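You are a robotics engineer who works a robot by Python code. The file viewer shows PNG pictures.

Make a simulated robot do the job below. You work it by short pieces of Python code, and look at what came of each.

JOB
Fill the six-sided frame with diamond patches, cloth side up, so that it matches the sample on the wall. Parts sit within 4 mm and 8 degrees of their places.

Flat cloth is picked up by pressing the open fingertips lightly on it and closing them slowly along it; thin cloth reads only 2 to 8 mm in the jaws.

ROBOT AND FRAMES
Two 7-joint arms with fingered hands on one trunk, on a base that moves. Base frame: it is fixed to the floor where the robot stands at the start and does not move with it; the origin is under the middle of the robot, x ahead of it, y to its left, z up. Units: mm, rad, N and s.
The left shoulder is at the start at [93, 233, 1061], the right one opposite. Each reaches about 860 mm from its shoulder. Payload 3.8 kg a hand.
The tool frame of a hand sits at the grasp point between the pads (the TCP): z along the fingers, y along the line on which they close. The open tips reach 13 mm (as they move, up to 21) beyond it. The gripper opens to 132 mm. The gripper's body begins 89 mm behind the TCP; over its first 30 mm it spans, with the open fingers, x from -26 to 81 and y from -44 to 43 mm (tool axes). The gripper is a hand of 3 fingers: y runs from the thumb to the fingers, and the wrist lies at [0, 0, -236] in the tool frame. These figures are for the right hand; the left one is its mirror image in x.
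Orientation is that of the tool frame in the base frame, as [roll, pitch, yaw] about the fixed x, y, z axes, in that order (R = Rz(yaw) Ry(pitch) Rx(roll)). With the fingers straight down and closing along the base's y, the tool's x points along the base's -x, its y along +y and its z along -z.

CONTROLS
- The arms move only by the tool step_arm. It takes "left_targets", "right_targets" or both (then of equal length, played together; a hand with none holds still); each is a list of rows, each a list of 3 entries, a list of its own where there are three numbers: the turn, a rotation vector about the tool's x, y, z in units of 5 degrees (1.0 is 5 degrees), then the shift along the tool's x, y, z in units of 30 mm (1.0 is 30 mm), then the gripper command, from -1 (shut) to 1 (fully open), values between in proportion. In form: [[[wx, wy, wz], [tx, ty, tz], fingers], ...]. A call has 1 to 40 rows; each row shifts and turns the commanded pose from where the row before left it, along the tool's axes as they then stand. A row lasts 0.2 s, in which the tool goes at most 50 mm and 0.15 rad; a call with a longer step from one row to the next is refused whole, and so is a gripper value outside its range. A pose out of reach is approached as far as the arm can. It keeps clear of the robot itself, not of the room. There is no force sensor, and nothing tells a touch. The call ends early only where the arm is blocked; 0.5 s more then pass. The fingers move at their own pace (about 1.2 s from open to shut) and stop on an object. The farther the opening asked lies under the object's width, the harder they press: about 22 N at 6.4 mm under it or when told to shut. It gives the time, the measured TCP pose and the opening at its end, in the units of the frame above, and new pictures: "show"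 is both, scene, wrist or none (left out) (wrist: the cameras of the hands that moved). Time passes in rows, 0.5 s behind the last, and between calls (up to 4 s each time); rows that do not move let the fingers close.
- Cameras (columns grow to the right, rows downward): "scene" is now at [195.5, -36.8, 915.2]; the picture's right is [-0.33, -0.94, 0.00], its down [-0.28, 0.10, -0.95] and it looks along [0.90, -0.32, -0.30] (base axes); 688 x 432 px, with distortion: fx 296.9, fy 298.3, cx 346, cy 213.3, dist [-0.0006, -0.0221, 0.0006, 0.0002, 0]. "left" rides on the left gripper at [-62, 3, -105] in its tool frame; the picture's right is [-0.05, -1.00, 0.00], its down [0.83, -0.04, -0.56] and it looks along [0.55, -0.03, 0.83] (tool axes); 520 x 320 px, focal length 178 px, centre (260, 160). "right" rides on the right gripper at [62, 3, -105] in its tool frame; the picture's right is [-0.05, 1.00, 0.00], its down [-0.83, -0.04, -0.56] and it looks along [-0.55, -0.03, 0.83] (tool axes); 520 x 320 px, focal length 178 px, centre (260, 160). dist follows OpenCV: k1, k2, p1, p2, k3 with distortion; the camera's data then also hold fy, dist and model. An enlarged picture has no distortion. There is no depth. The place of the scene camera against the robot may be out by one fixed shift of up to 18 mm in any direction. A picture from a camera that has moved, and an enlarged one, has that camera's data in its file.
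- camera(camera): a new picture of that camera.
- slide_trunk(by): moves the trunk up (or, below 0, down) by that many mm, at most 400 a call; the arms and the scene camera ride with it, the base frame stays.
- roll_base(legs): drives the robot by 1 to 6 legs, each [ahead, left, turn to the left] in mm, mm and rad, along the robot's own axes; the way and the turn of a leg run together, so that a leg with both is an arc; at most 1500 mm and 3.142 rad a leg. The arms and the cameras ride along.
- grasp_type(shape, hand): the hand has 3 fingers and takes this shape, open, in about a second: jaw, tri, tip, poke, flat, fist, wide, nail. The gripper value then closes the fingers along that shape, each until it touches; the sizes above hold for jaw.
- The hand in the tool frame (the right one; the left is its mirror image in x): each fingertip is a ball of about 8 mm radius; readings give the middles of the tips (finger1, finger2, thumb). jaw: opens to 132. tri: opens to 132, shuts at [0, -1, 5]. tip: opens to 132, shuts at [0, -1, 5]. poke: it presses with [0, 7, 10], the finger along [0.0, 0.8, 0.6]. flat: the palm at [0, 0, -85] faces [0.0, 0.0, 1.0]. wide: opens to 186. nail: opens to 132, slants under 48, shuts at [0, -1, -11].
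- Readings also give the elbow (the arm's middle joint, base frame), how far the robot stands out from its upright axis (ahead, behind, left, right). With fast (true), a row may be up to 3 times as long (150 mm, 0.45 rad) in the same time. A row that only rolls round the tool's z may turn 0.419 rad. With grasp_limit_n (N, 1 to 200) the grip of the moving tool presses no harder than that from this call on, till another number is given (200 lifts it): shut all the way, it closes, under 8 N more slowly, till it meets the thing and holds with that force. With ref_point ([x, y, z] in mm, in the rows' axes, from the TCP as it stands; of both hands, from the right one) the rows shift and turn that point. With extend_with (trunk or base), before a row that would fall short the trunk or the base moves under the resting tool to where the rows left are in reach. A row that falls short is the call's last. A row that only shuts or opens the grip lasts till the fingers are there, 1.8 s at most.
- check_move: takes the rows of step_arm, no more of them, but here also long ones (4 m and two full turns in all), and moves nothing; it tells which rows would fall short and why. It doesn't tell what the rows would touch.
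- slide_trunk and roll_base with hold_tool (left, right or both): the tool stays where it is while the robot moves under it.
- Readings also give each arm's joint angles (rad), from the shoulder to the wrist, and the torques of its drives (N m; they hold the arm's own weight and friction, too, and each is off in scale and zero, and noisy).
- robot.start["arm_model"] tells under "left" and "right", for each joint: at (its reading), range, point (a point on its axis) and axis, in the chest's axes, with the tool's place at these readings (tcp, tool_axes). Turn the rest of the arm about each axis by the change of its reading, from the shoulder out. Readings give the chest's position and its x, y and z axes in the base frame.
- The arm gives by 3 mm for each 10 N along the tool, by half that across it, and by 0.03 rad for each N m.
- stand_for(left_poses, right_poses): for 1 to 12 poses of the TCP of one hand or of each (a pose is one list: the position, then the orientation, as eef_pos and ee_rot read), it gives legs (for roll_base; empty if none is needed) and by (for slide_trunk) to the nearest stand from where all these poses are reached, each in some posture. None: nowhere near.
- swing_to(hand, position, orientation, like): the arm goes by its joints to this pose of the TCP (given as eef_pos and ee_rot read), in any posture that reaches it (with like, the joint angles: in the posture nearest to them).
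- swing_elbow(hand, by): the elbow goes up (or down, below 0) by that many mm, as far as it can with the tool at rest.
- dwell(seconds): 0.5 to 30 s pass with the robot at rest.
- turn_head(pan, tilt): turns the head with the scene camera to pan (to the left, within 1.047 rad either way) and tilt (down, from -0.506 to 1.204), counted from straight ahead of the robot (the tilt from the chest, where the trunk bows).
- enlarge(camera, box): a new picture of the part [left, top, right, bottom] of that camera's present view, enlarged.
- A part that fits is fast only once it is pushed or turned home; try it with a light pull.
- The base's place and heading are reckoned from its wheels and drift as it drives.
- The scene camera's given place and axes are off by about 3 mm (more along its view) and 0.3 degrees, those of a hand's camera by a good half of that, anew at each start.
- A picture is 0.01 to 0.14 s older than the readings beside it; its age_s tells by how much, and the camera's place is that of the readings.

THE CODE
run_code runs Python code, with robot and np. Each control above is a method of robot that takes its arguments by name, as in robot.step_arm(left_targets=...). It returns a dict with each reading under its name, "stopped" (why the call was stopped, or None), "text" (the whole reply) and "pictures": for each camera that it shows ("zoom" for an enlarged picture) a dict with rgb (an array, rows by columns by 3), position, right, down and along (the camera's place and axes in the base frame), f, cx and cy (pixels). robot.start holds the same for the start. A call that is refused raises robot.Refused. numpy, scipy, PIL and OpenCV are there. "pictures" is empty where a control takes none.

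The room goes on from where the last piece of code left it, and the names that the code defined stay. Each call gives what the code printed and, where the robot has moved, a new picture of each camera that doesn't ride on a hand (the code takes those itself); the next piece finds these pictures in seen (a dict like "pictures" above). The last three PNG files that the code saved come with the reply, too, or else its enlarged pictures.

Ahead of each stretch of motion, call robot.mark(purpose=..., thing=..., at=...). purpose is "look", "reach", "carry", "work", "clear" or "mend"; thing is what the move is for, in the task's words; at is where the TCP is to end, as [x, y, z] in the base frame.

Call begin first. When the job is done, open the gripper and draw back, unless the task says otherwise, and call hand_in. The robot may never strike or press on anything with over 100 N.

Request:
begin()

```text
The code runs in /workdir/runs/start0.
time_s: 0.0
left_eef_pos: [420.1, 129.4, 1088.2]
left_ee_rot: [-3.14, -0.002, 3.141]
left_grip_width: 131.7
left_shape: jaw
left_fingertips: [[-12.5, 74.6, 5.3], [11.4, 74.2, 3.8], [0.0, -74.2, 4.5]]
left_joint angles: [2.33, 1.096, -0.97, 1.794, -1.056, 2.011, -0.168]
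left_joint torques: [13.9, 2.56, 6.86, -1.54, -0.05, 0.08, -0.13]
left_elbow: [350.8, 384.1, 1183.8]
right_eef_pos: [319.2, -189.7, 1161.7]
right_ee_rot: [-3.141, 0.002, -3.141]
right_grip_width: 132.0
right_shape: jaw
right_fingertips: [[12.2, 74.0, 5.2], [-11.9, 74.5, 4.6], [1.0, -74.4, 4.0]]
right_joint angles: [0.468, 2.56, 0.792, 1.766, -0.476, 1.78, 2.475]
right_joint torques: [7.39, 4.35, 1.81, -3.39, -0.08, 0.04, 0.02]
right_elbow: [131.6, -407.5, 1311.2]
trunk travel left (down, up): [-350.0, 132.0]
robot x, y, heading: [2.4, 0.5, -0.004]
stands out: [507.0, 280.0, 455.0, 484.0]
chest position: [46.8, 0.4, 1048.6]
chest axes: [[0.874, 0.0, -0.4859], [0.0, 1.0, 0.0], [0.4859, 0.0, 0.874]]
head pan, tilt: [-0.34, 0.307]
at 0 s; pictures: scene
```

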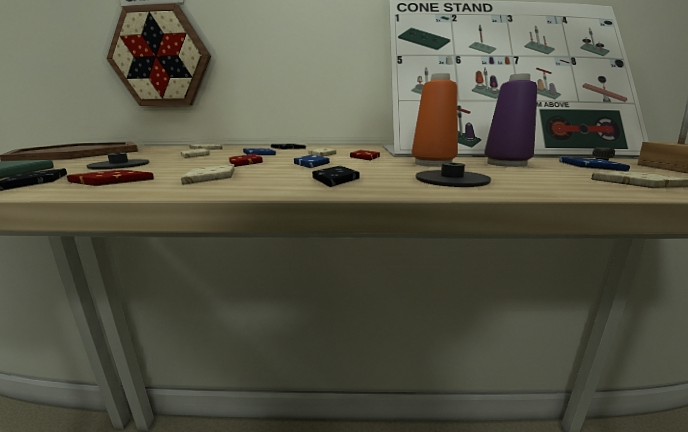

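```python
from PIL import Image
import json
print({k:(v if k not in('pictures','text') else None) for k,v in robot.start.items()})
def save(p,name,scale=1):
    im=Image.fromarray(p['rgb'])
    if scale!=1: im=im.resize((im.width*scale,im.height*scale),Image.LANCZOS)
    im.save(name)
P={}
for c in ['left','right']:
    r=robot.camera(camera=c)
    P[c]=r['pictures'][c]
    print({k:v for k,v in P[c].items() if k!='rgb'})
    save(P[c],c+'.png',2)
r=robot.enlarge(camera='scene',box=[90,0,230,120])
save(r['pictures']['zoom'],'z.png')
print({k:v for k,v in r['pictures']['zoom'].items() if k!='rgb'})
```

```text
{'stopped': None, 'text': None, 'time_s': 0.0, 'left_eef_pos': [420.1, 129.4, 1088.2], 'left_ee_rot': [-3.14, -0.002, 3.141], 'left_grip_width': 131.7, 'left_shape': 'jaw', 'left_fingertips': [[-12.5, 74.6, 5.3], [11.4, 74.2, 3.8], [0.0, -74.2, 4.5]], 'left_joint angles': [2.33, 1.096, -0.97, 1.794, -1.056, 2.011, -0.168], 'left_joint torques': [13.9, 2.56, 6.86, -1.54, -0.05, 0.08, -0.13], 'left_elbow': [350.8, 384.1, 1183.8], 'right_eef_pos': [319.2, -189.7, 1161.7], 'right_ee_rot': [-3.141, 0.002, -3.141], 'right_grip_width': 132.0, 'right_shape': 'jaw', 'right_fingertips': [[12.2, 74.0, 5.2], [-11.9, 74.5, 4.6], [1.0, -74.4, 4.0]], 'right_joint angles': [0.468, 2.56, 0.792, 1.766, -0.476, 1.78, 2.475], 'right_joint torques': [7.39, 4.35, 1.81, -3.39, -0.08, 0.04, 0.02], 'right_elbow': [131.6, -407.5, 1311.2], 'trunk travel left (down, up)': [-350.0, 132.0], 'robot x, y, heading': [2.4, 0.5, -0.004], 'stands out': [507.0, 280.0, 455.0, 484.0], 'chest position': [46.8, 0.4, 1048.6], 'chest axes': [[0.874, 0.0, -0.4859], [0.0, 1.0, 0.0], [0.4859, 0.0, 0.874]], 'head pan, tilt': [-0.34, 0.307], 'pictures': None, 'arm_model': {'left': {'at': [2.33019, 1.09676, -0.97023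, 1.79385, -1.0561, 2.00992, -0.16808], 'range': [[-1.15192, 2.96706], [-0.40143, 2.56563], [-2.56563, 2.56563], [0.03491, 2.51327], [-2.86234, 2.86234], [-2.00713, 2.00713], [-3.00197, 3.00197]], 'point': [[20.0, 173.9, 0.0], [34.8, 232.7, 32.9], [83.8, 285.0, 97.8], [199.4, 383.7, 267.3], [207.2, 309.2, 333.1], [192.2, 128.6, 423.2], [218.9, 128.6, 375.1]], 'axis': [[0.0, -0.9553, -0.2955], [-0.6884, -0.2143, 0.6929], [-0.507, -0.5409, -0.6711], [0.8611, -0.2827, -0.4226], [0.0742, 0.8922, -0.4456], [0.8617, 0.1675, 0.4789], [-0.4858, 0.0004, 0.8741]], 'slides': [False, False, False, False, False, False, False], 'tcp': [307.0, 128.5, 216.6], 'tool_axes': [[-0.8741, -0.0002, -0.4858], [0.0, 1.0, -0.0004], [0.4858, -0.0004, -0.8741]]}, 'right': {'at': [0.46705, 2.55987, 0.79238, 1.76558, -0.47647, 1.78006, 2.4747], 'range': [[-1.15192, 2.96706], [-0.40143, 2.56563], [-2.56563, 2.56563], [0.03491, 2.51327], [-2.86234, 2.86234], [-2.00713, 2.00713], [-3.00197, 3.00197]], 'point': [[20.0, -173.9, 0.0], [29.2, -242.3, 2.1], [1.5, -297.4, 76.6], [-51.9, -406.0, 269.3], [-17.3, -345.5, 340.7], [69.3, -190.0, 437.0], [96.0, -190.0, 388.9]], 'axis': [[0.0, -0.9553, 0.2955], [-0.8929, -0.133, -0.4301], [-0.2863, -0.5695, 0.7705], [-0.8798, 0.4748, 0.0241], [0.4278, 0.7685, 0.4758], [-0.6866, 0.6187, -0.3818], [0.4861, 0.0002, -0.8739]], 'slides': [False, False, False, False, False, False, False], 'tcp': [184.2, -190.0, 230.4], 'tool_axes': [[-0.8739, 0.0001, -0.4861], [-0.0001, 1.0, 0.0002], [0.4861, 0.0002, -0.8739]]}}}
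{'position': array([ 482.1,  131.8, 1193.9]), 'right': array([ 5.160e-02, -9.986e-01,  5.000e-04]), 'down': array([-0.8298, -0.0427,  0.5565]), 'along': array([-0.5557, -0.0292, -0.8309]), 'f': 178.3, 'cx': 260.0, 'cy': 160.0, 'age_s': 0.101}
{'position': array([ 258.4, -185.2, 1266.4]), 'right': array([5.080e-02, 9.987e-01, 9.000e-04]), 'down': array([ 0.831 , -0.0428,  0.5545]), 'along': array([ 0.5539, -0.0274, -0.8322]), 'f': 178.3, 'cx': 260.0, 'cy': 160.0, 'age_s': 0.108}
{'position': array([195.5, -36.8, 915.2]), 'right': array([-0.3332, -0.9429,  0.    ]), 'down': array([-0.2845,  0.1005, -0.9534]), 'along': array([ 0.8989, -0.3177, -0.3018]), 'f': 995.4, 'cx': 987.5, 'cy': 745.2, 'age_s': 0.105}
at 0 s; pictures: left.png, right.png, z.png
```

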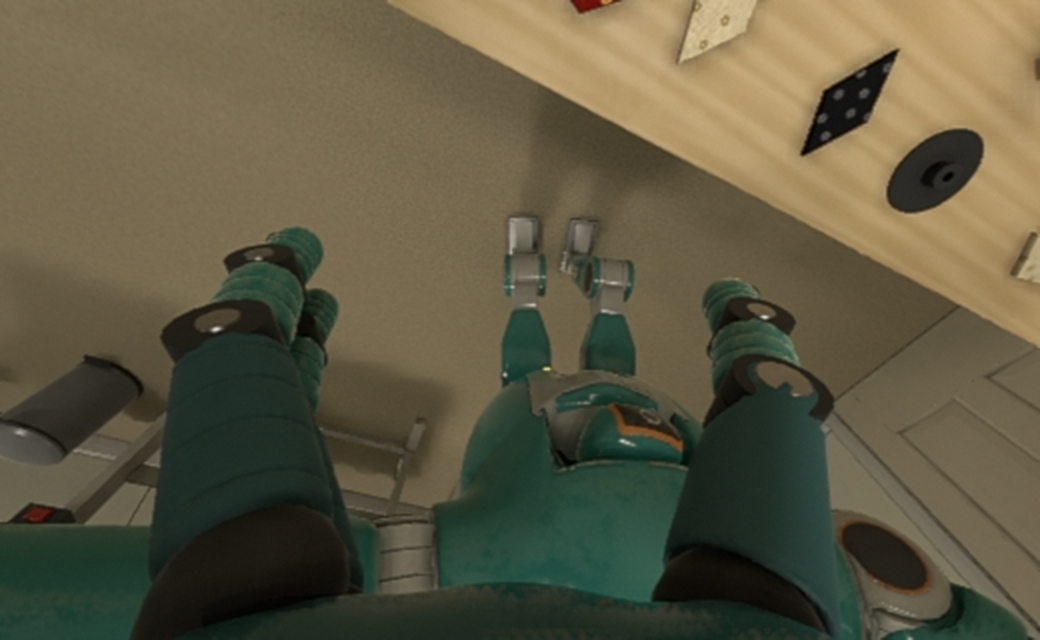

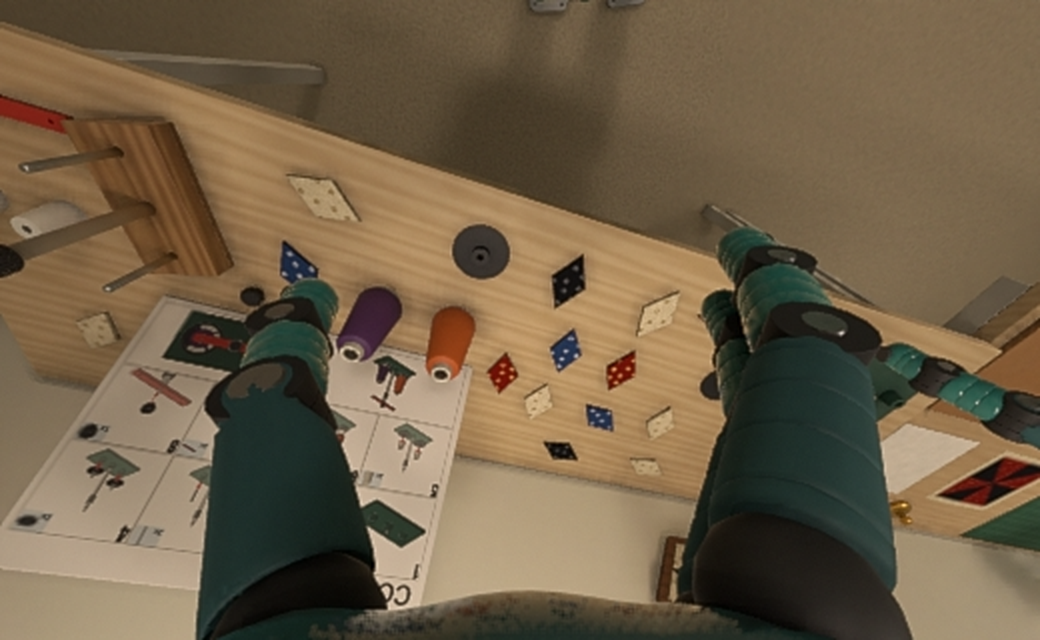

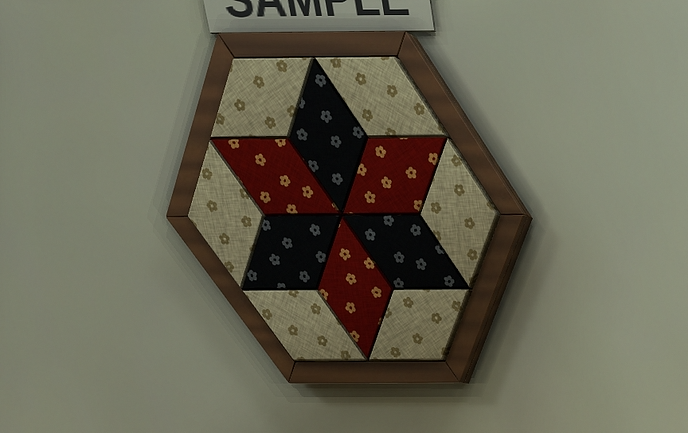

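```python
def zoom(cam,box,name):
    r=robot.enlarge(camera=cam,box=box); p=r['pictures']['zoom']; save(p,name); return p
z1=zoom('scene',[0,110,200,230],'z1.png')
z2=zoom('scene',[160,110,400,230],'z2.png')
z3=zoom('scene',[488,90,688,220],'z3.png')
print(robot.start['pictures'].keys())
print({k:v for k,v in robot.start['pictures']['scene'].items() if k!='rgb'})
```

```text
dict_keys(['scene', 'right', 'left'])
{'position': array([195.5, -36.8, 915.2]), 'right': array([-0.3332, -0.9429,  0.    ]), 'down': array([-0.2845,  0.1005, -0.9534]), 'along': array([ 0.8989, -0.3177, -0.3018]), 'f': 296.9, 'cx': 346.0, 'cy': 213.3, 'fy': 298.3, 'dist': array([-0.0006, -0.0221,  0.0006,  0.0002,  0.    ]), 'model': 'radial', 'age_s': 0.105}
at 0 s; pictures: z1.png, z2.png, z3.png
```

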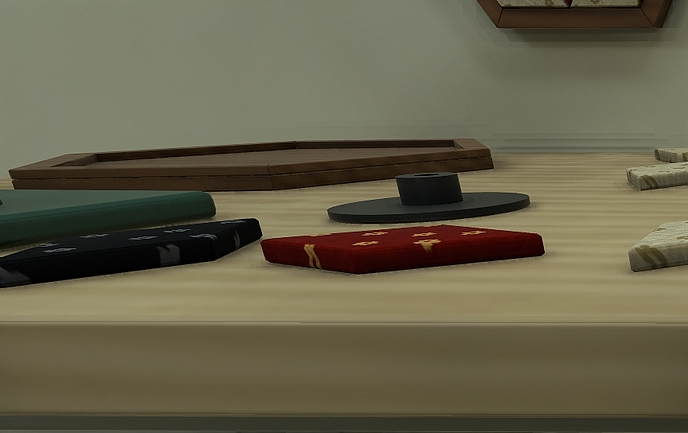

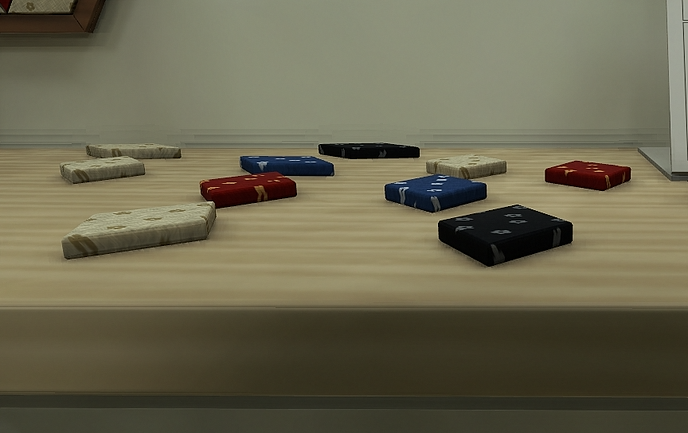

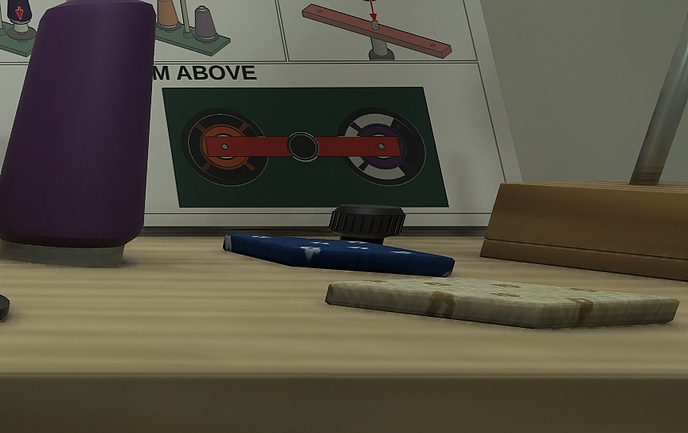

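```python
import cv2
from scipy.spatial.transform import Rotation as Rot
def Rcam(p): return np.array([p['right'],p['down'],p['along']],float)
def Kof(p): return np.array([[p['f'],0,p['cx']],[0,p.get('fy',p['f']),p['cy']],[0,0,1]],float)
def ray(p,u,v):
    d=p.get('dist')
    if d is not None:
        x=cv2.undistortPoints(np.array([[[u,v]]],float),Kof(p),np.array(d,float))[0,0]
    else: x=np.array([(u-p['cx'])/p['f'],(v-p['cy'])/p.get('fy',p['f'])])
    r=Rcam(p).T@np.array([x[0],x[1],1.]); return r/np.linalg.norm(r)
def proj(p,X):
    X=np.atleast_2d(np.array(X,float)); c=(X-p['position'])@Rcam(p).T
    x=c[:,0]/c[:,2]; y=c[:,1]/c[:,2]
    d=p.get('dist')
    if d is not None:
        k1,k2,p1,p2,k3=d; r2=x*x+y*y; s=1+k1*r2+k2*r2**2+k3*r2**3
        x,y=x*s+2*p1*x*y+p2*(r2+2*x*x), y*s+p1*(r2+2*y*y)+2*p2*x*y
    uv=np.c_[x*p['f']+p['cx'],y*p.get('fy',p['f'])+p['cy']]
    uv[c[:,2]<=1]=-1e4
    return uv
def onz(p,u,v,z):
    r=ray(p,u,v); o=np.array(p['position'],float); return o+r*(z-o[2])/r[2]
def tri(*obs):
    A=np.zeros((3,3)); b=np.zeros(3)
    for p,u,v in obs:
        r=ray(p,u,v); M=np.eye(3)-np.outer(r,r); A+=M; b+=M@p['position']
    X=np.linalg.solve(A,b)
    return X,[float(np.linalg.norm(np.cross(X-p['position'],ray(p,u,v)))) for p,u,v in obs]
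L,Rr=P['left'],P['right']
print(tri((L,898/2,49/2),(Rr,553/2,308/2)))
print(tri((L,802/2,155/2),(Rr,583/2,254/2)))
print(tri((L,679/2,63/2),(Rr,679/2,292/2)))
print(tri((L,898/2,49/2),(Rr,553/2,308/2),(z2,518,205)))
print(tri((L,802/2,155/2),(Rr,583/2,254/2),(z2,491,245)))
print(tri((L,679/2,63/2),(Rr,679/2,292/2),(z2,63,238)))
```

```text
(array([ 516.44270672, -153.3883964 ,  854.28086722]), [0.9453042747046517, 0.9453042747044771])
(array([ 440.10716624, -116.6469038 ,  854.27783937]), [1.4242039281252485, 1.4242039281251597])
(array([498.83646413,  11.26759166, 857.00513131]), [1.3589209733978926, 1.3589209733978755])
(array([ 515.22362981, -148.35537701,  862.06942213]), [1.35464300234248, 6.430716590178855, 5.636101141377585])
(array([ 440.01136889, -113.0912321 ,  861.9059038 ]), [2.2269168544526208, 5.695790263488693, 4.6098826051264625])
(array([497.56208705,  12.84992474, 862.71631291]), [2.1225914932939434, 4.058992252002762, 3.6307035010700677])
at 0 s; pictures: none, as the robot has not moved
```

```python
def topview(p,x0,x1,y0,y1,z,s=1.0,grid=100,interp=cv2.INTER_CUBIC):
    # rows: x from x1 (top) to x0 ; columns: y from y1 (left) to y0
    H=int((x1-x0)*s); W=int((y1-y0)*s)
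    xs=x1-(np.arange(H)+.5)/s; ys=y1-(np.arange(W)+.5)/s
    X,Y=np.meshgrid(xs,ys,indexing='ij')
    uv=proj(p,np.c_[X.ravel(),Y.ravel(),np.full(X.size,z)]).reshape(H,W,2).astype(np.float32)
    im=cv2.remap(p['rgb'],uv[...,0].copy(),uv[...,1].copy(),interp)
    if grid:
        for x in np.arange(np.ceil(x0/grid)*grid,x1,grid):
            r=int((x1-x)*s); cv2.line(im,(0,r),(12,r),(0,255,255),1); cv2.putText(im,str(int(x)),(14,r+4),0,0.4,(0,255,255),1)
            for y in np.arange(np.ceil(y0/grid)*grid,y1,grid):
                c=int((y1-y)*s); cv2.drawMarker(im,(c,r),(0,255,255),cv2.MARKER_CROSS,5,1)
        for y in np.arange(np.ceil(y0/grid)*grid,y1,grid):
            c=int((y1-y)*s); cv2.putText(im,str(int(y)),(c-12,12),0,0.4,(0,255,255),1)
    return im
Image.fromarray(topview(Rr,100,1100,-900,700,855,0.9)).save('t.png')
Image.fromarray(topview(L,100,1100,-900,700,855,0.6)).save('t2.png')
```

```text
at 0 s; pictures: t.png, t2.png
```

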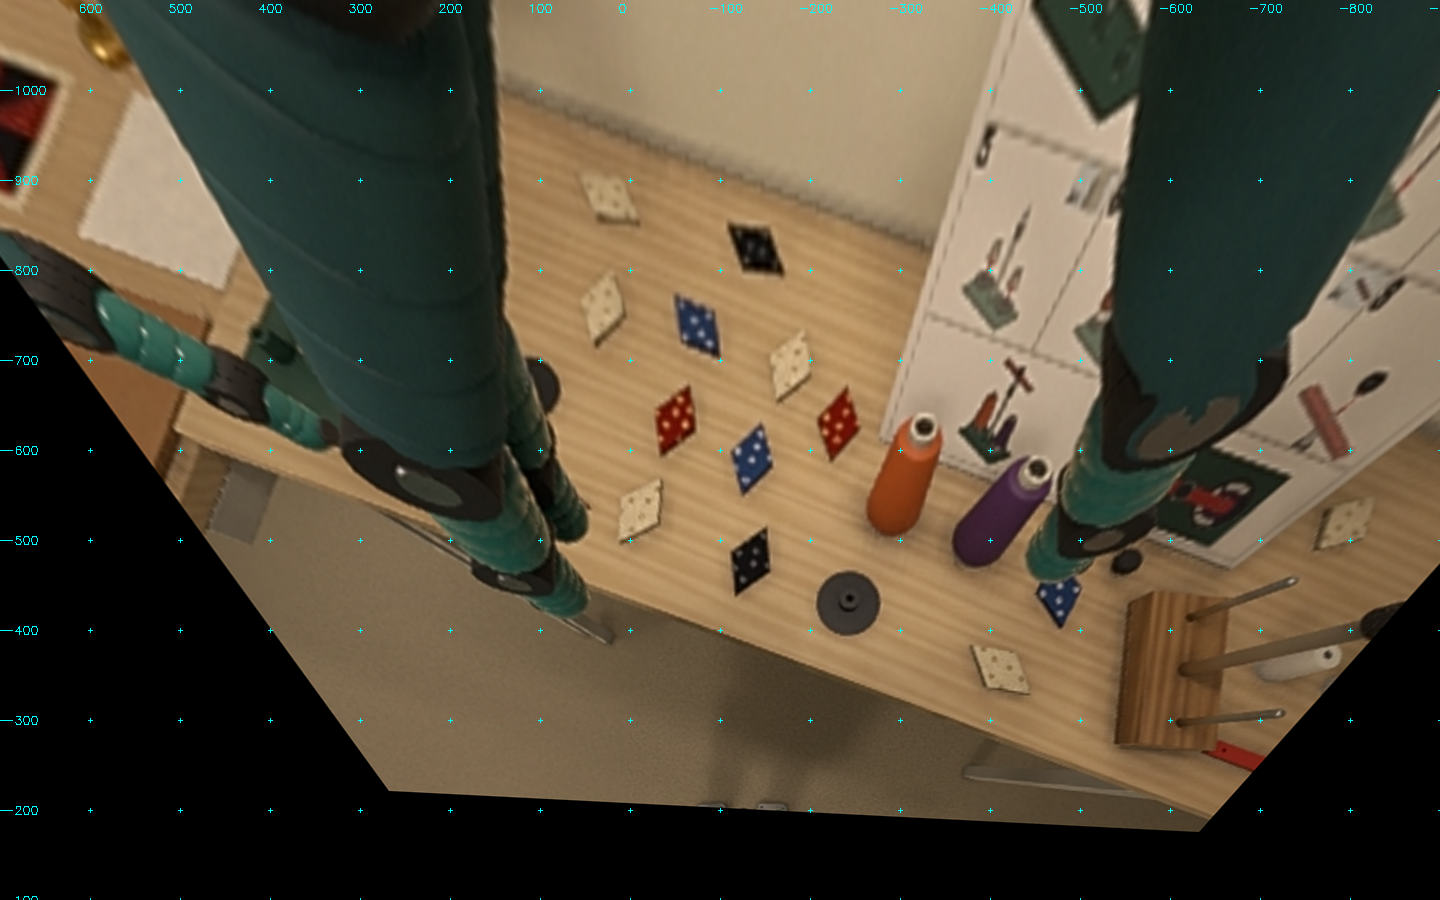

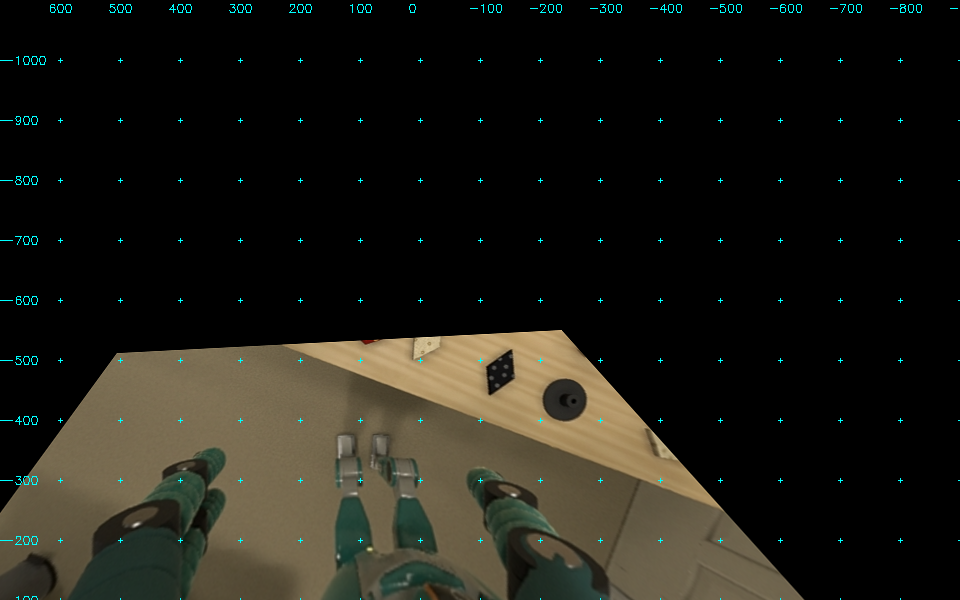

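```python
robot.mark(purpose='look',thing='six-sided frame and diamond patches',at=[420,129,1220])
r=robot.slide_trunk(by=132)
print(r['text'])
r=robot.turn_head(pan=0.15,tilt=0.45)
print(r['text'])
S1=r['pictures']['scene']
print({k:v for k,v in S1.items() if k!='rgb'})
```

```text
time_s: 2.2
left_eef_pos: [424.6, 129.3, 1217.3]
left_ee_rot: [3.142, -0.007, 3.14]
left_grip_width: 131.7
left_shape: jaw
left_fingertips: [[-12.5, 74.6, 5.3], [11.4, 74.2, 3.8], [0.0, -74.2, 4.5]]
left_joint angles: [1.887, 0.916, -0.974, 1.559, -1.211, 2.007, -0.386]
left_joint torques: [16.17, 4.57, 7.57, -0.82, 0.05, 0.16, -0.11]
left_elbow: [298.2, 365.6, 1318.5]
right_eef_pos: [321.6, -189.8, 1290.1]
right_ee_rot: [3.14, -0.006, -3.14]
right_grip_width: 132.0
right_shape: jaw
right_fingertips: [[12.2, 74.0, 5.2], [-11.9, 74.5, 4.6], [1.0, -74.4, 4.0]]
right_joint angles: [-0.531, 2.562, 1.393, 1.585, -0.728, 1.854, 2.508]
right_joint torques: [12.37, 1.97, 2.8, -2.92, -0.05, 0.08, 0.05]
right_elbow: [140.3, -404.8, 1421.3]
trunk travel left (down, up): [-482.0, 0.0]
robot x, y, heading: [2.5, 0.5, -0.004]
stands out: [511.0, 280.0, 438.0, 481.0]
chest position: [-17.3, -0.5, 1183.2]
chest axes: [[0.993, 0.0, -0.1185], [0.0, 1.0, 0.0], [0.1185, 0.0, 0.993]]
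head pan, tilt: [-0.34, 0.307]
time_s: 3.5
left_eef_pos: [421.4, 127.9, 1220.5]
left_ee_rot: [3.14, -0.001, 3.14]
left_grip_width: 131.7
left_shape: jaw
left_fingertips: [[-12.5, 74.6, 5.3], [11.4, 74.2, 3.8], [0.0, -74.2, 4.5]]
left_joint angles: [1.89, 0.918, -0.972, 1.56, -1.211, 2.007, -0.384]
left_joint torques: [16.08, 4.53, 7.24, -0.87, -0.05, 0.08, -0.13]
left_elbow: [294.1, 364.7, 1320.7]
right_eef_pos: [320.3, -189.4, 1292.0]
right_ee_rot: [3.141, -0.002, -3.14]
right_grip_width: 132.0
right_shape: jaw
right_fingertips: [[12.2, 74.0, 5.2], [-11.9, 74.5, 4.6], [1.0, -74.4, 4.0]]
right_joint angles: [-0.525, 2.564, 1.391, 1.583, -0.728, 1.857, 2.508]
right_joint torques: [12.61, 0.85, 2.66, -2.54, -0.04, 0.07, 0.05]
right_elbow: [137.5, -403.3, 1426.7]
trunk travel left (down, up): [-482.0, 0.0]
robot x, y, heading: [2.4, 0.5, -0.004]
stands out: [508.0, 280.0, 438.0, 480.0]
chest position: [-18.6, 0.4, 1183.6]
chest axes: [[0.9932, 0.0, -0.1168], [0.0, 1.0, 0.0], [0.1168, 0.0, 0.9932]]
head pan, tilt: [0.15, 0.452]
{'position': array([ 214.9,   16.3, 1068.2]), 'right': array([ 0.1503, -0.9886,  0.    ]), 'down': array([-0.4313, -0.0656, -0.8998]), 'along': array([ 0.8896,  0.1353, -0.4363]), 'f': 296.9, 'cx': 346.0, 'cy': 213.3, 'fy': 298.3, 'dist': array([-0.0006, -0.0221,  0.0006,  0.0002,  0.    ]), 'model': 'radial', 'age_s': 0.093}
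at 3 s; pictures: scene
```

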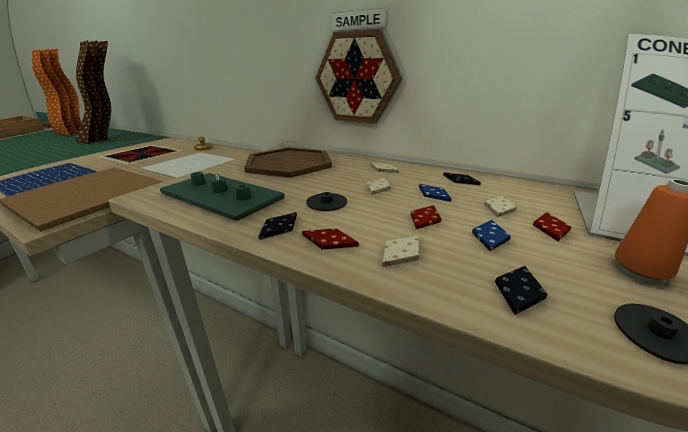

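```python
zf=zoom('scene',[230,120,350,195],'z1.png')
zp=zoom('scene',[240,150,580,330],'z2.png')
for c in ['left','right']:
    P[c+'1']=robot.camera(camera=c)['pictures'][c]
a=topview(S1,300,1150,-500,700,845,1.0)
b=topview(P['right1'],300,1150,-500,700,855,1.0)
Image.fromarray(np.vstack([a,b])).save('t.png')
```

```text
at 3 s; pictures: z1.png, z2.png, t.png
```

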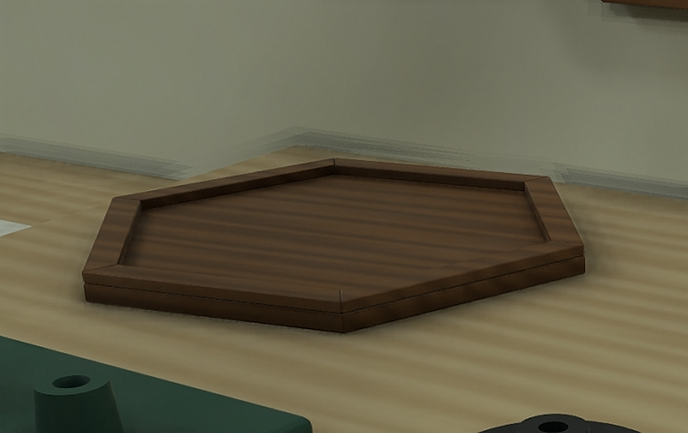

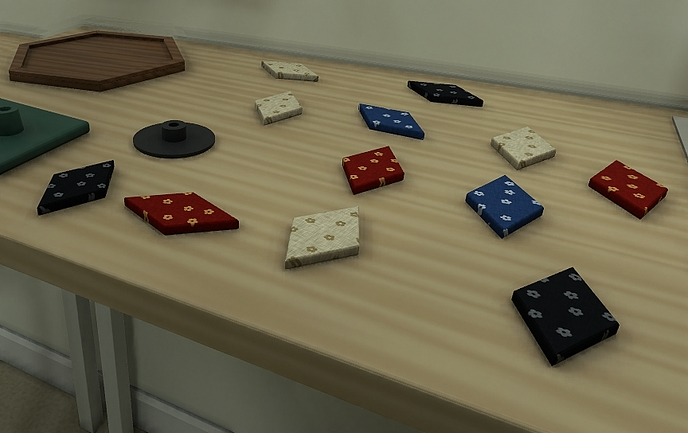

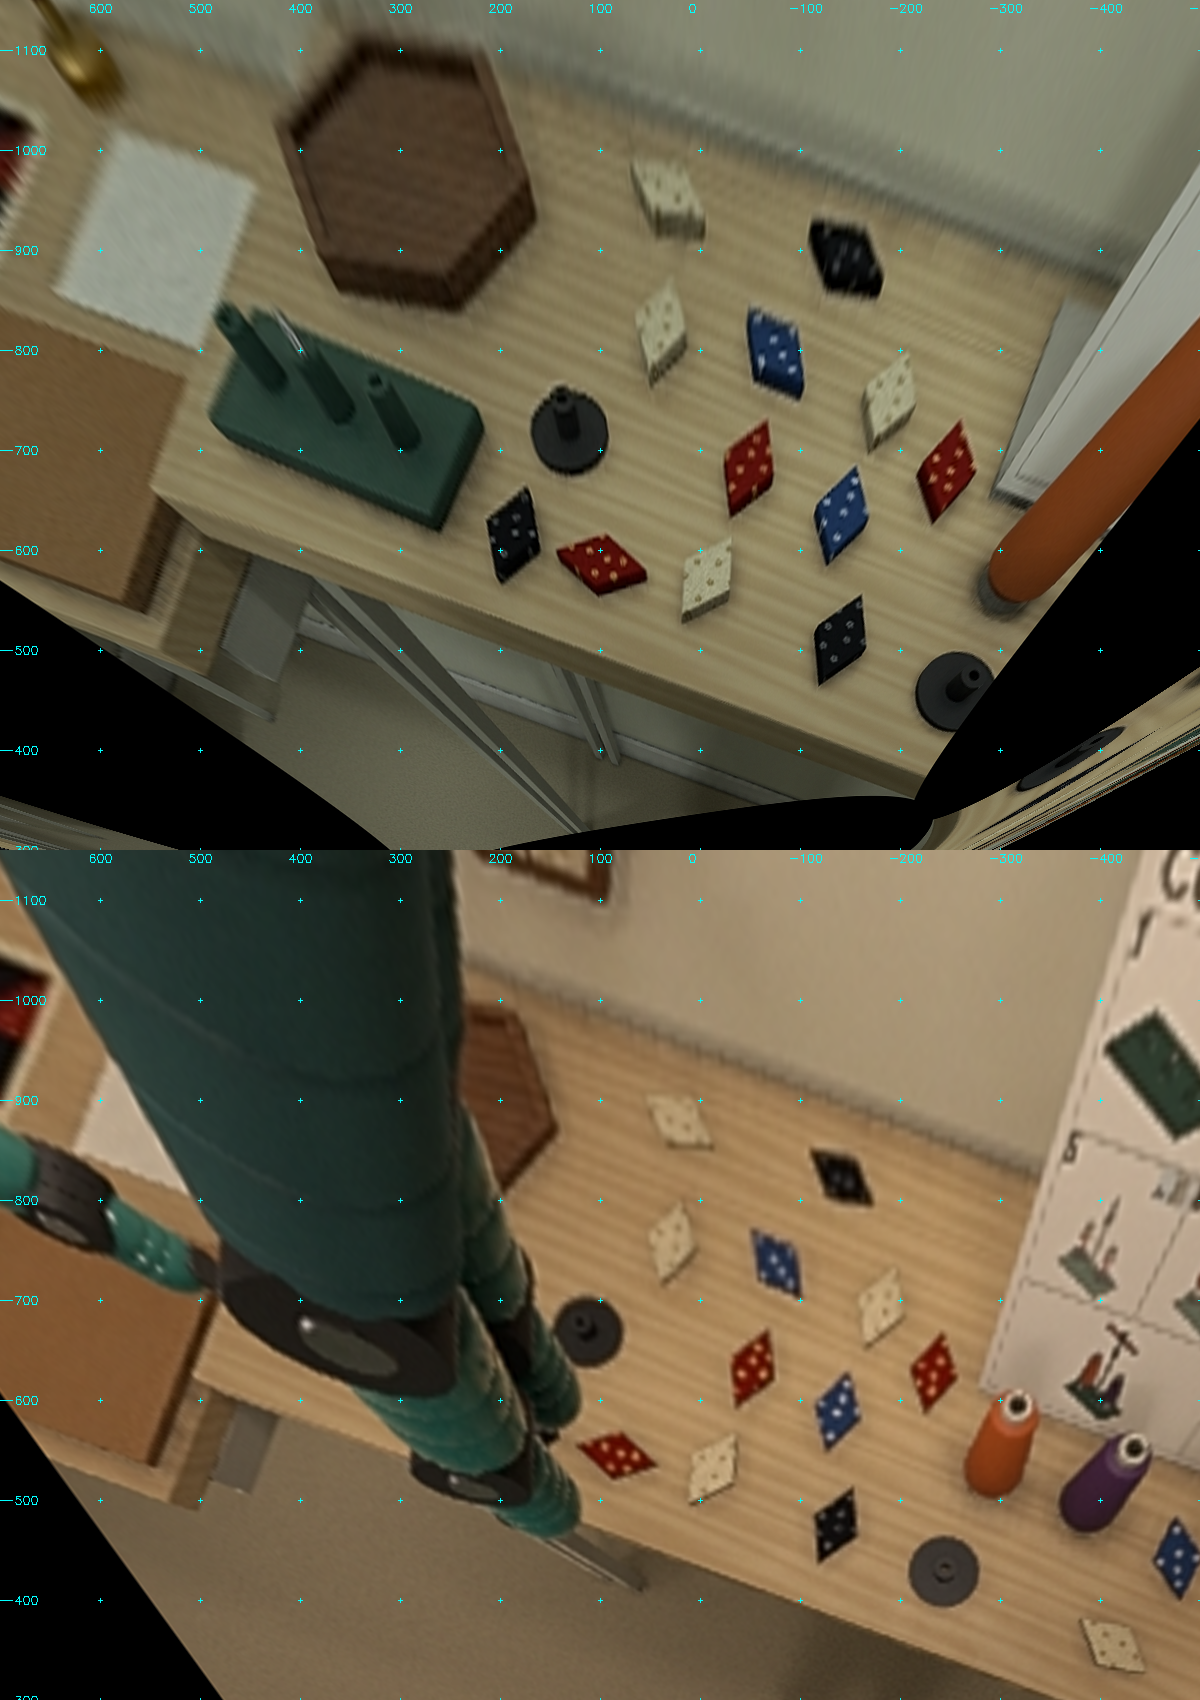

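```python
R1=P['right1']
save(R1,'right.png',2)
def zoom_at(cam,pfull,X,w,name=None):
    u,v=proj(pfull,X)[0]
    H,W=pfull['rgb'].shape[:2]; h=w*H/W
    l=min(max(u-w/2,0),W-w); t=min(max(v-h/2,0),H-h)
    p=robot.enlarge(camera=cam,box=[int(round(l)),int(round(t)),int(round(l+w)),int(round(t+h))])['pictures']['zoom']
    if name: save(p,name)
    return p
za=zoom_at('right',R1,[520,-795,855],130,'z1.png')
zb=zoom_at('right',R1,[400,-430,855],130,'z2.png')
print(za['rgb'].shape,{k:v for k,v in za.items() if k!='rgb'})
```

```text
(320, 520, 3) {'position': array([ 257.9, -186.4, 1397. ]), 'right': array([5.110e-02, 9.987e-01, 8.000e-04]), 'down': array([ 0.8317, -0.0429,  0.5536]), 'along': array([ 0.5529, -0.0275, -0.8328]), 'f': 713.2, 'cx': 952.0, 'cy': 224.0, 'age_s': 0.096}
at 3 s; pictures: right.png, z1.png, z2.png
```

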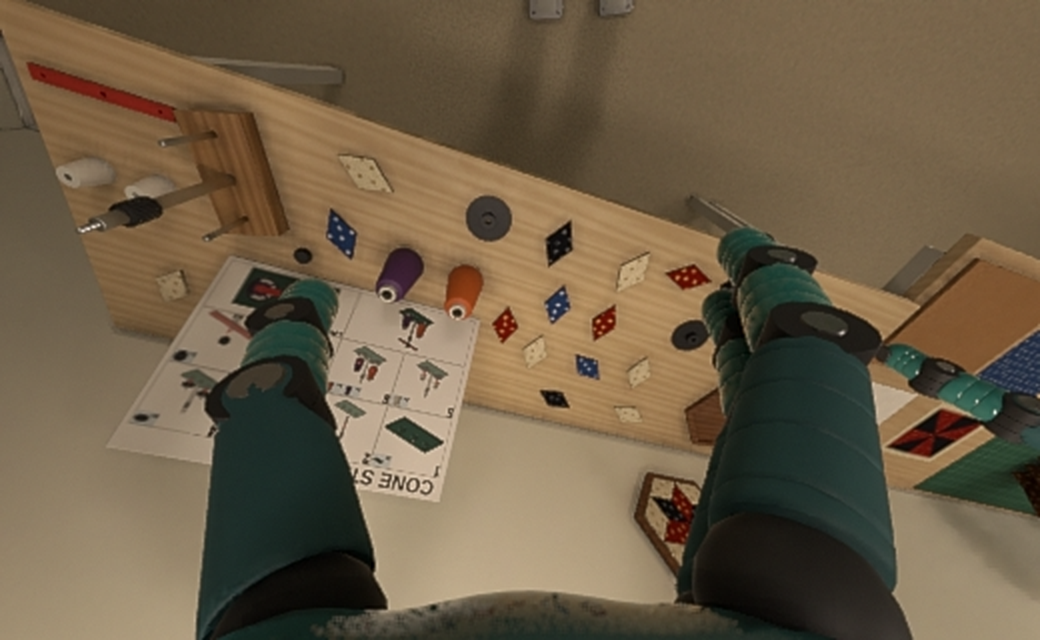

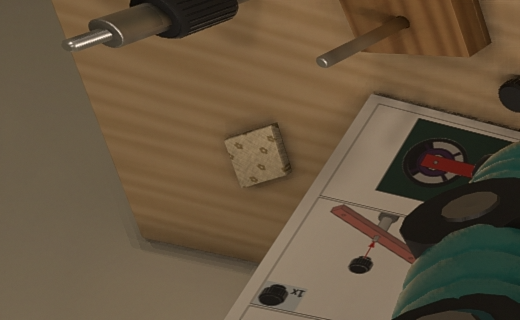

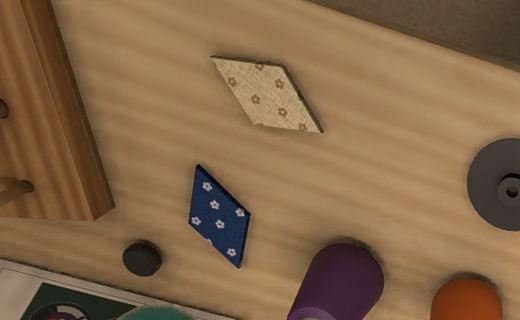

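```python
save(P['left1'],'left.png',2)
zl=zoom('left',[190,80,400,280],'z1.png')
import math
def down_rpy(yaw): return [math.pi,0,yaw]
pts=[[890,270,870],[960,340,870],[880,25,860],[822,-140,860],[628,-232,860],[475,-135,860],[580,185,860]]
for h in ['left','right']:
    r=robot.stand_for(**{h+'_poses':[p+[math.pi,0,math.pi-0.34] for p in pts]})
    print(h,r['text'])
```

```text
left legs: [[225.0, 0.0, 0.0], [0.0, 0.0, -0.524]]
by: -300.0
right legs: [[300.0, 225.0, 0.0], [0.0, 0.0, 0.524]]
by: -300.0
at 3 s; pictures: scene, left.png, z1.png
```

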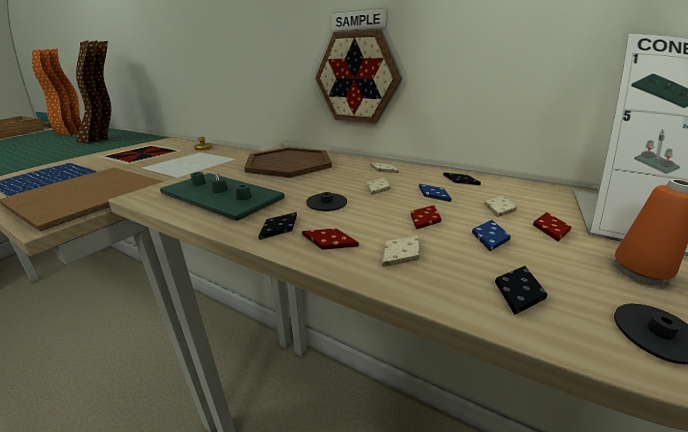

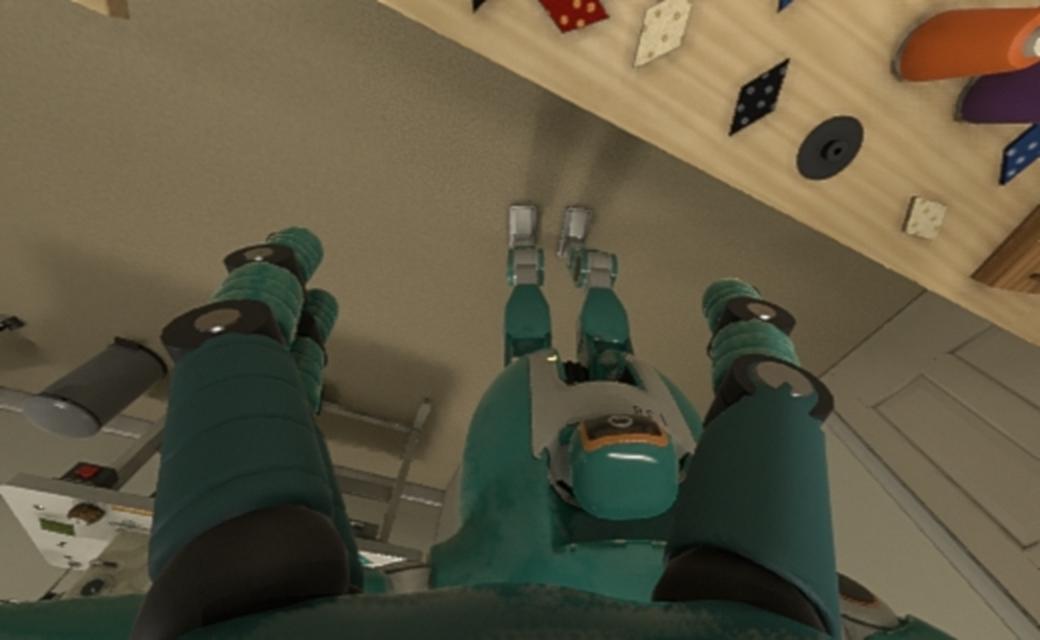

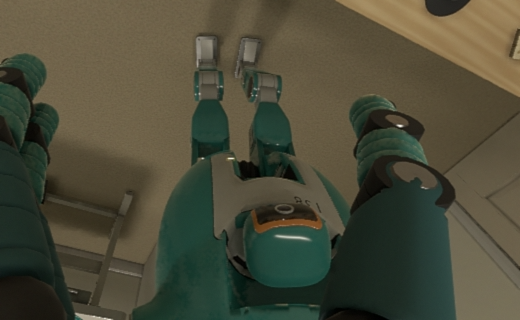

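```python
def in_frame(p,o,A):
    A=np.array(A); q=dict(p); q['position']=A@(p['position']-np.array(o))
    for k in('right','down','along'): q[k]=A@p[k]
    return q
c0=([46.8,0.4,1048.6],[[0.874,0,-0.4859],[0,1,0],[0.4859,0,0.874]])
c1=([-18.6,0.4,1183.6],[[0.9932,0,-0.1168],[0,1,0],[0.1168,0,0.9932]])
a,b=in_frame(L,*c0),in_frame(P['left1'],*c1)
for (u0,v0,u1,v1) in [(529,374,531,354),(547,369,553,357),(555,464,549,480),(556,540,570,543)]:
    X,e=tri((a,u0/2,v0/2),(b,u1/2,v1/2)); print(X.round(),np.round(e,1),(np.array(c1[0])+np.array(c1[1]).T@X).round(),(np.array(c0[0])+np.array(c0[1]).T@X).round())
print('feet',tri((P['left1'],523/2,206/2),(R1,616/2,16/2)),tri((P['left1'],577/2,208/2),(R1,546/2,19/2)))
for u,v in [(527,290),(600,290),(525,360),(545,350),(600,352),(625,358)]:
    print(u,v,[onz(P['left1'],u/2,v/2,z).round() for z in (500,800,850,900)])
```

```text
[ 157.   92. -309.] [1. 1.] [101.  93. 858.] [ 34.  93. 702.]
[ 176.   62. -274.] [0.7 0.7] [124.  62. 891.] [ 67.  62. 724.]
[  79.   66. -124.] [4.5 4.5] [  45.   67. 1051.] [ 56.  67. 902.]
[ -4.  49. -91.] [11.2 11.2] [ -33.   49. 1093.] [ -1.  49. 971.]
feet (array([110.75683578, 102.05814097,  39.23780001]), [1.2842569663921533, 1.284256966392209]) (array([102.19011525, -99.20290476,  -1.06282237]), [0.8027961601663717, 0.8027961601664033])
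527 290 [array([ 26.,  90., 500.]), array([192., 105., 800.]), array([220., 108., 850.]), array([247., 110., 900.])]
600 290 [array([  35., -103.,  500.]), array([198., -17., 800.]), array([225.,  -3., 850.]), array([252.,  11., 900.])]
525 360 [array([-215.,   81.,  500.]), array([ 39., 100., 800.]), array([ 81., 103., 850.]), array([123., 106., 900.])]
545 350 [array([-173.,   24.,  500.]), array([ 65.,  63., 800.]), array([105.,  70., 850.]), array([145.,  76., 900.])]
600 352 [array([-173., -139.,  500.]), array([ 65., -41., 800.]), array([105., -24., 850.]), array([145.,  -8., 900.])]
625 358 [array([-192., -219.,  500.]), array([ 53., -91., 800.]), array([ 94., -70., 850.]), array([135., -49., 900.])]
at 3 s; pictures: none, as the robot has not moved
```

```python
zs=zoom('scene',[300,5,420,130],'z3.png')   # sample, kept for later
robot.mark(purpose='look',thing='cream diamond patches at the right end of the table',at=[320,-189,1292])
r=robot.turn_head(pan=-1.0,tilt=0.35)
S2=r['pictures']['scene']
print({k:v for k,v in S2.items() if k!='rgb'})
zr=zoom('right',[0,0,200,240],'z1.png')
```

```text
{'position': array([ 184.7,  -79. , 1079.1]), 'right': array([-0.718, -0.696,  0.   ]), 'down': array([-0.2401,  0.2477, -0.9386]), 'along': array([ 0.6533, -0.674 , -0.345 ]), 'f': 296.9, 'cx': 346.0, 'cy': 213.3, 'fy': 298.3, 'dist': array([-0.0006, -0.0221,  0.0006,  0.0002,  0.    ]), 'model': 'radial', 'age_s': 0.089}
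at 5 s; pictures: scene, z3.png, z1.png
```

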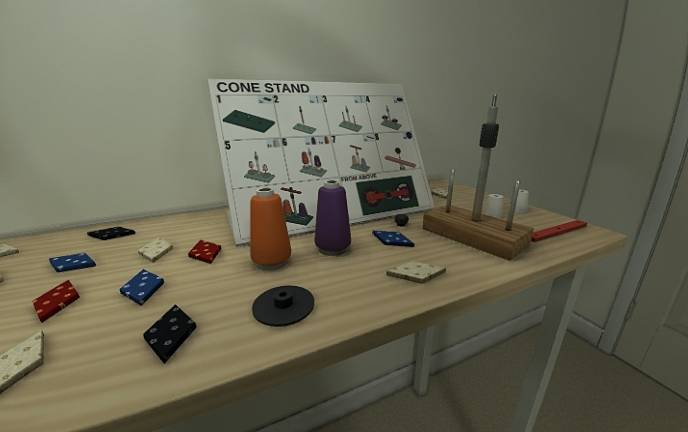

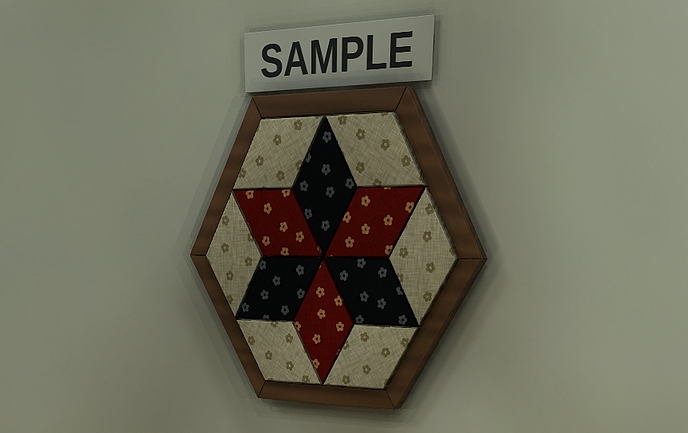

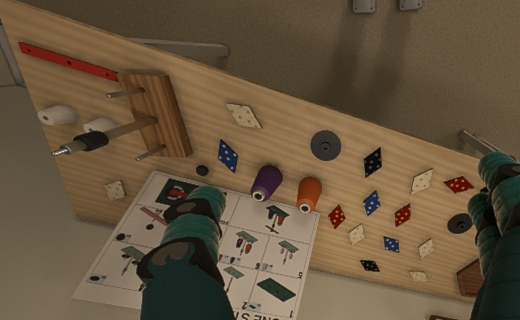

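```python
from scipy.optimize import least_squares
def shifted(p,s):
    q=dict(p); q['position']=np.array(p['position'])+s; return q
# corner correspondences (top faces)
obs=[ [(L,449,24.5),(Rr,276.5,154),(z2,518,205,1),(zp,573,267,1),(S2,178,305,1)],
      [(L,401,77.5),(Rr,291.5,127),(z2,491,245,1),(zp,555,355,1),(S2,163,356,1)],
      [(L,339.5,31.5),(Rr,339.5,146),(z2,63,238,1),(zp,285,260,1)],
      [(R1,439/2,501/2),(S2,208,79,1)],[(R1,41,114),(S2,494,95,1)],[(R1,457/2,313/2),(S2,264,191,1)],
      [(R1,387/2,294/2),(S2,332,183,1)],[(R1,54,223),(S2,402,84,1)] ]
def res(s):
    out=[]
    for o in obs:
        oo=[((shifted(a[0],s) if len(a)>3 else a[0]),a[1],a[2]) for a in o]
        out+=tri(*oo)[1]
    return out
f=least_squares(res,[1,1,-10.]); print(f.x,np.round(f.fun,1)); SH=f.x
S2c=shifted(S2,SH); S1c=shifted(S1,SH)
nv=np.array([math.cos(-0.34),math.sin(-0.34)]); uv_=np.array([-nv[1],nv[0]])
for n,a,b in [('rod',(494,95),(82,228)),('farshort',(453,169),(205,238)),('nearshort',(519,181),(162,143)),('posterTR',(402,84),(108,446)),('posterTL',(208,79),(439,501)),('posterBL',(237,245),(479,319)),('orange',(264,191),(457,313)),('purple',(332,183),(387,294)),('spool1',(496,195),(137,193)),('spool2',(523,191),(70,174))]:
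    X,e=tri((S2c,*a),(R1,b[0]/2,b[1]/2)); print(n,X.round(),np.round(e,1),'v,u',(X[:2]@nv).round(),(X[:2]@uv_).round())
for n,p,a,z in [('posterBR',R1,(231/2,128),847),('tableRB',R1,(56,164),847),('tableRF',S2c,(628,235),847),('edge',R1,(100,27.5),847),('edge',R1,(350,108),847),('tableLF',S1c,(109,200),847),('c6',R1,(86,143),855),('wall',R1,(300,216),847)]:
    X=onz(p,*a,z); print(n,X.round(),'v,u',(X[:2]@nv).round(),(X[:2]@uv_).round())
zfc=shifted(zf,SH)
for a in [(82,273),(341,303),(584,245),(549,176),(334,158),(113,197)]:
    X=onz(zfc,*a,861); print('frame',X.round(),'v,u',(X[:2]@nv).round(),(X[:2]@uv_).round())
Image.fromarray(topview(R1,0,900,-1100,0,855,1.0)).save('t.png')
```

```text
[-10.40300103  -5.66340307  -7.82743392] [1.1 0.8 1.3 1.1 2.6 1.3 1.9 0.8 0.3 0.6 2.  1.  0.5 0.6 0.3 0.3 0.9 0.9
 0.6 0.6 0.1 0.1 0.9 0.9]
rod [ 347. -584. 1084.] [0.9 0.9] v,u 522.0 -435.0
farshort [ 401. -593.  963.] [0.3 0.3] v,u 576.0 -425.0
nearshort [ 292. -583.  962.] [0.8 0.8] v,u 470.0 -452.0
posterTR [ 606. -716. 1115.] [0.9 0.9] v,u 810.0 -473.0
posterTL [ 753. -328. 1113.] [0.3 0.3] v,u 819.0 -58.0
posterBL [ 614. -279.  852.] [0.6 0.6] v,u 672.0 -58.0
orange [ 533. -292.  958.] [0.6 0.6] v,u 600.0 -97.0
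purple [ 495. -386.  959.] [0.1 0.1] v,u 596.0 -198.0
spool1 [ 356. -710.  899.] [1. 1.] v,u 573.0 -550.0
spool2 [ 327. -784.  898.] [0.2 0.2] v,u 570.0 -630.0
posterBR [ 471. -675.  847.] v,u 670.0 -479.0
tableRB [ 602. -971.  847.] v,u 891.0 -715.0
tableRF [ 142. -805.  847.] v,u 402.0 -712.0
edge [ 209. -580.  847.] v,u 390.0 -478.0
edge [444.  84. 847.] v,u 390.0 227.0
tableLF [630. 516. 847.] v,u 422.0 696.0
c6 [ 517. -797.  855.] v,u 753.0 -579.0
wall [947. -34. 847.] v,u 904.0 284.0
frame [810. 335. 861.] v,u 652.0 586.0
frame [789. 222. 861.] v,u 670.0 473.0
frame [879. 147. 861.] v,u 779.0 432.0
frame [990. 186. 861.] v,u 872.0 506.0
frame [1010.  299.  861.] v,u 852.0 619.0
frame [922. 374. 861.] v,u 745.0 660.0
at 5 s; pictures: t.png
```

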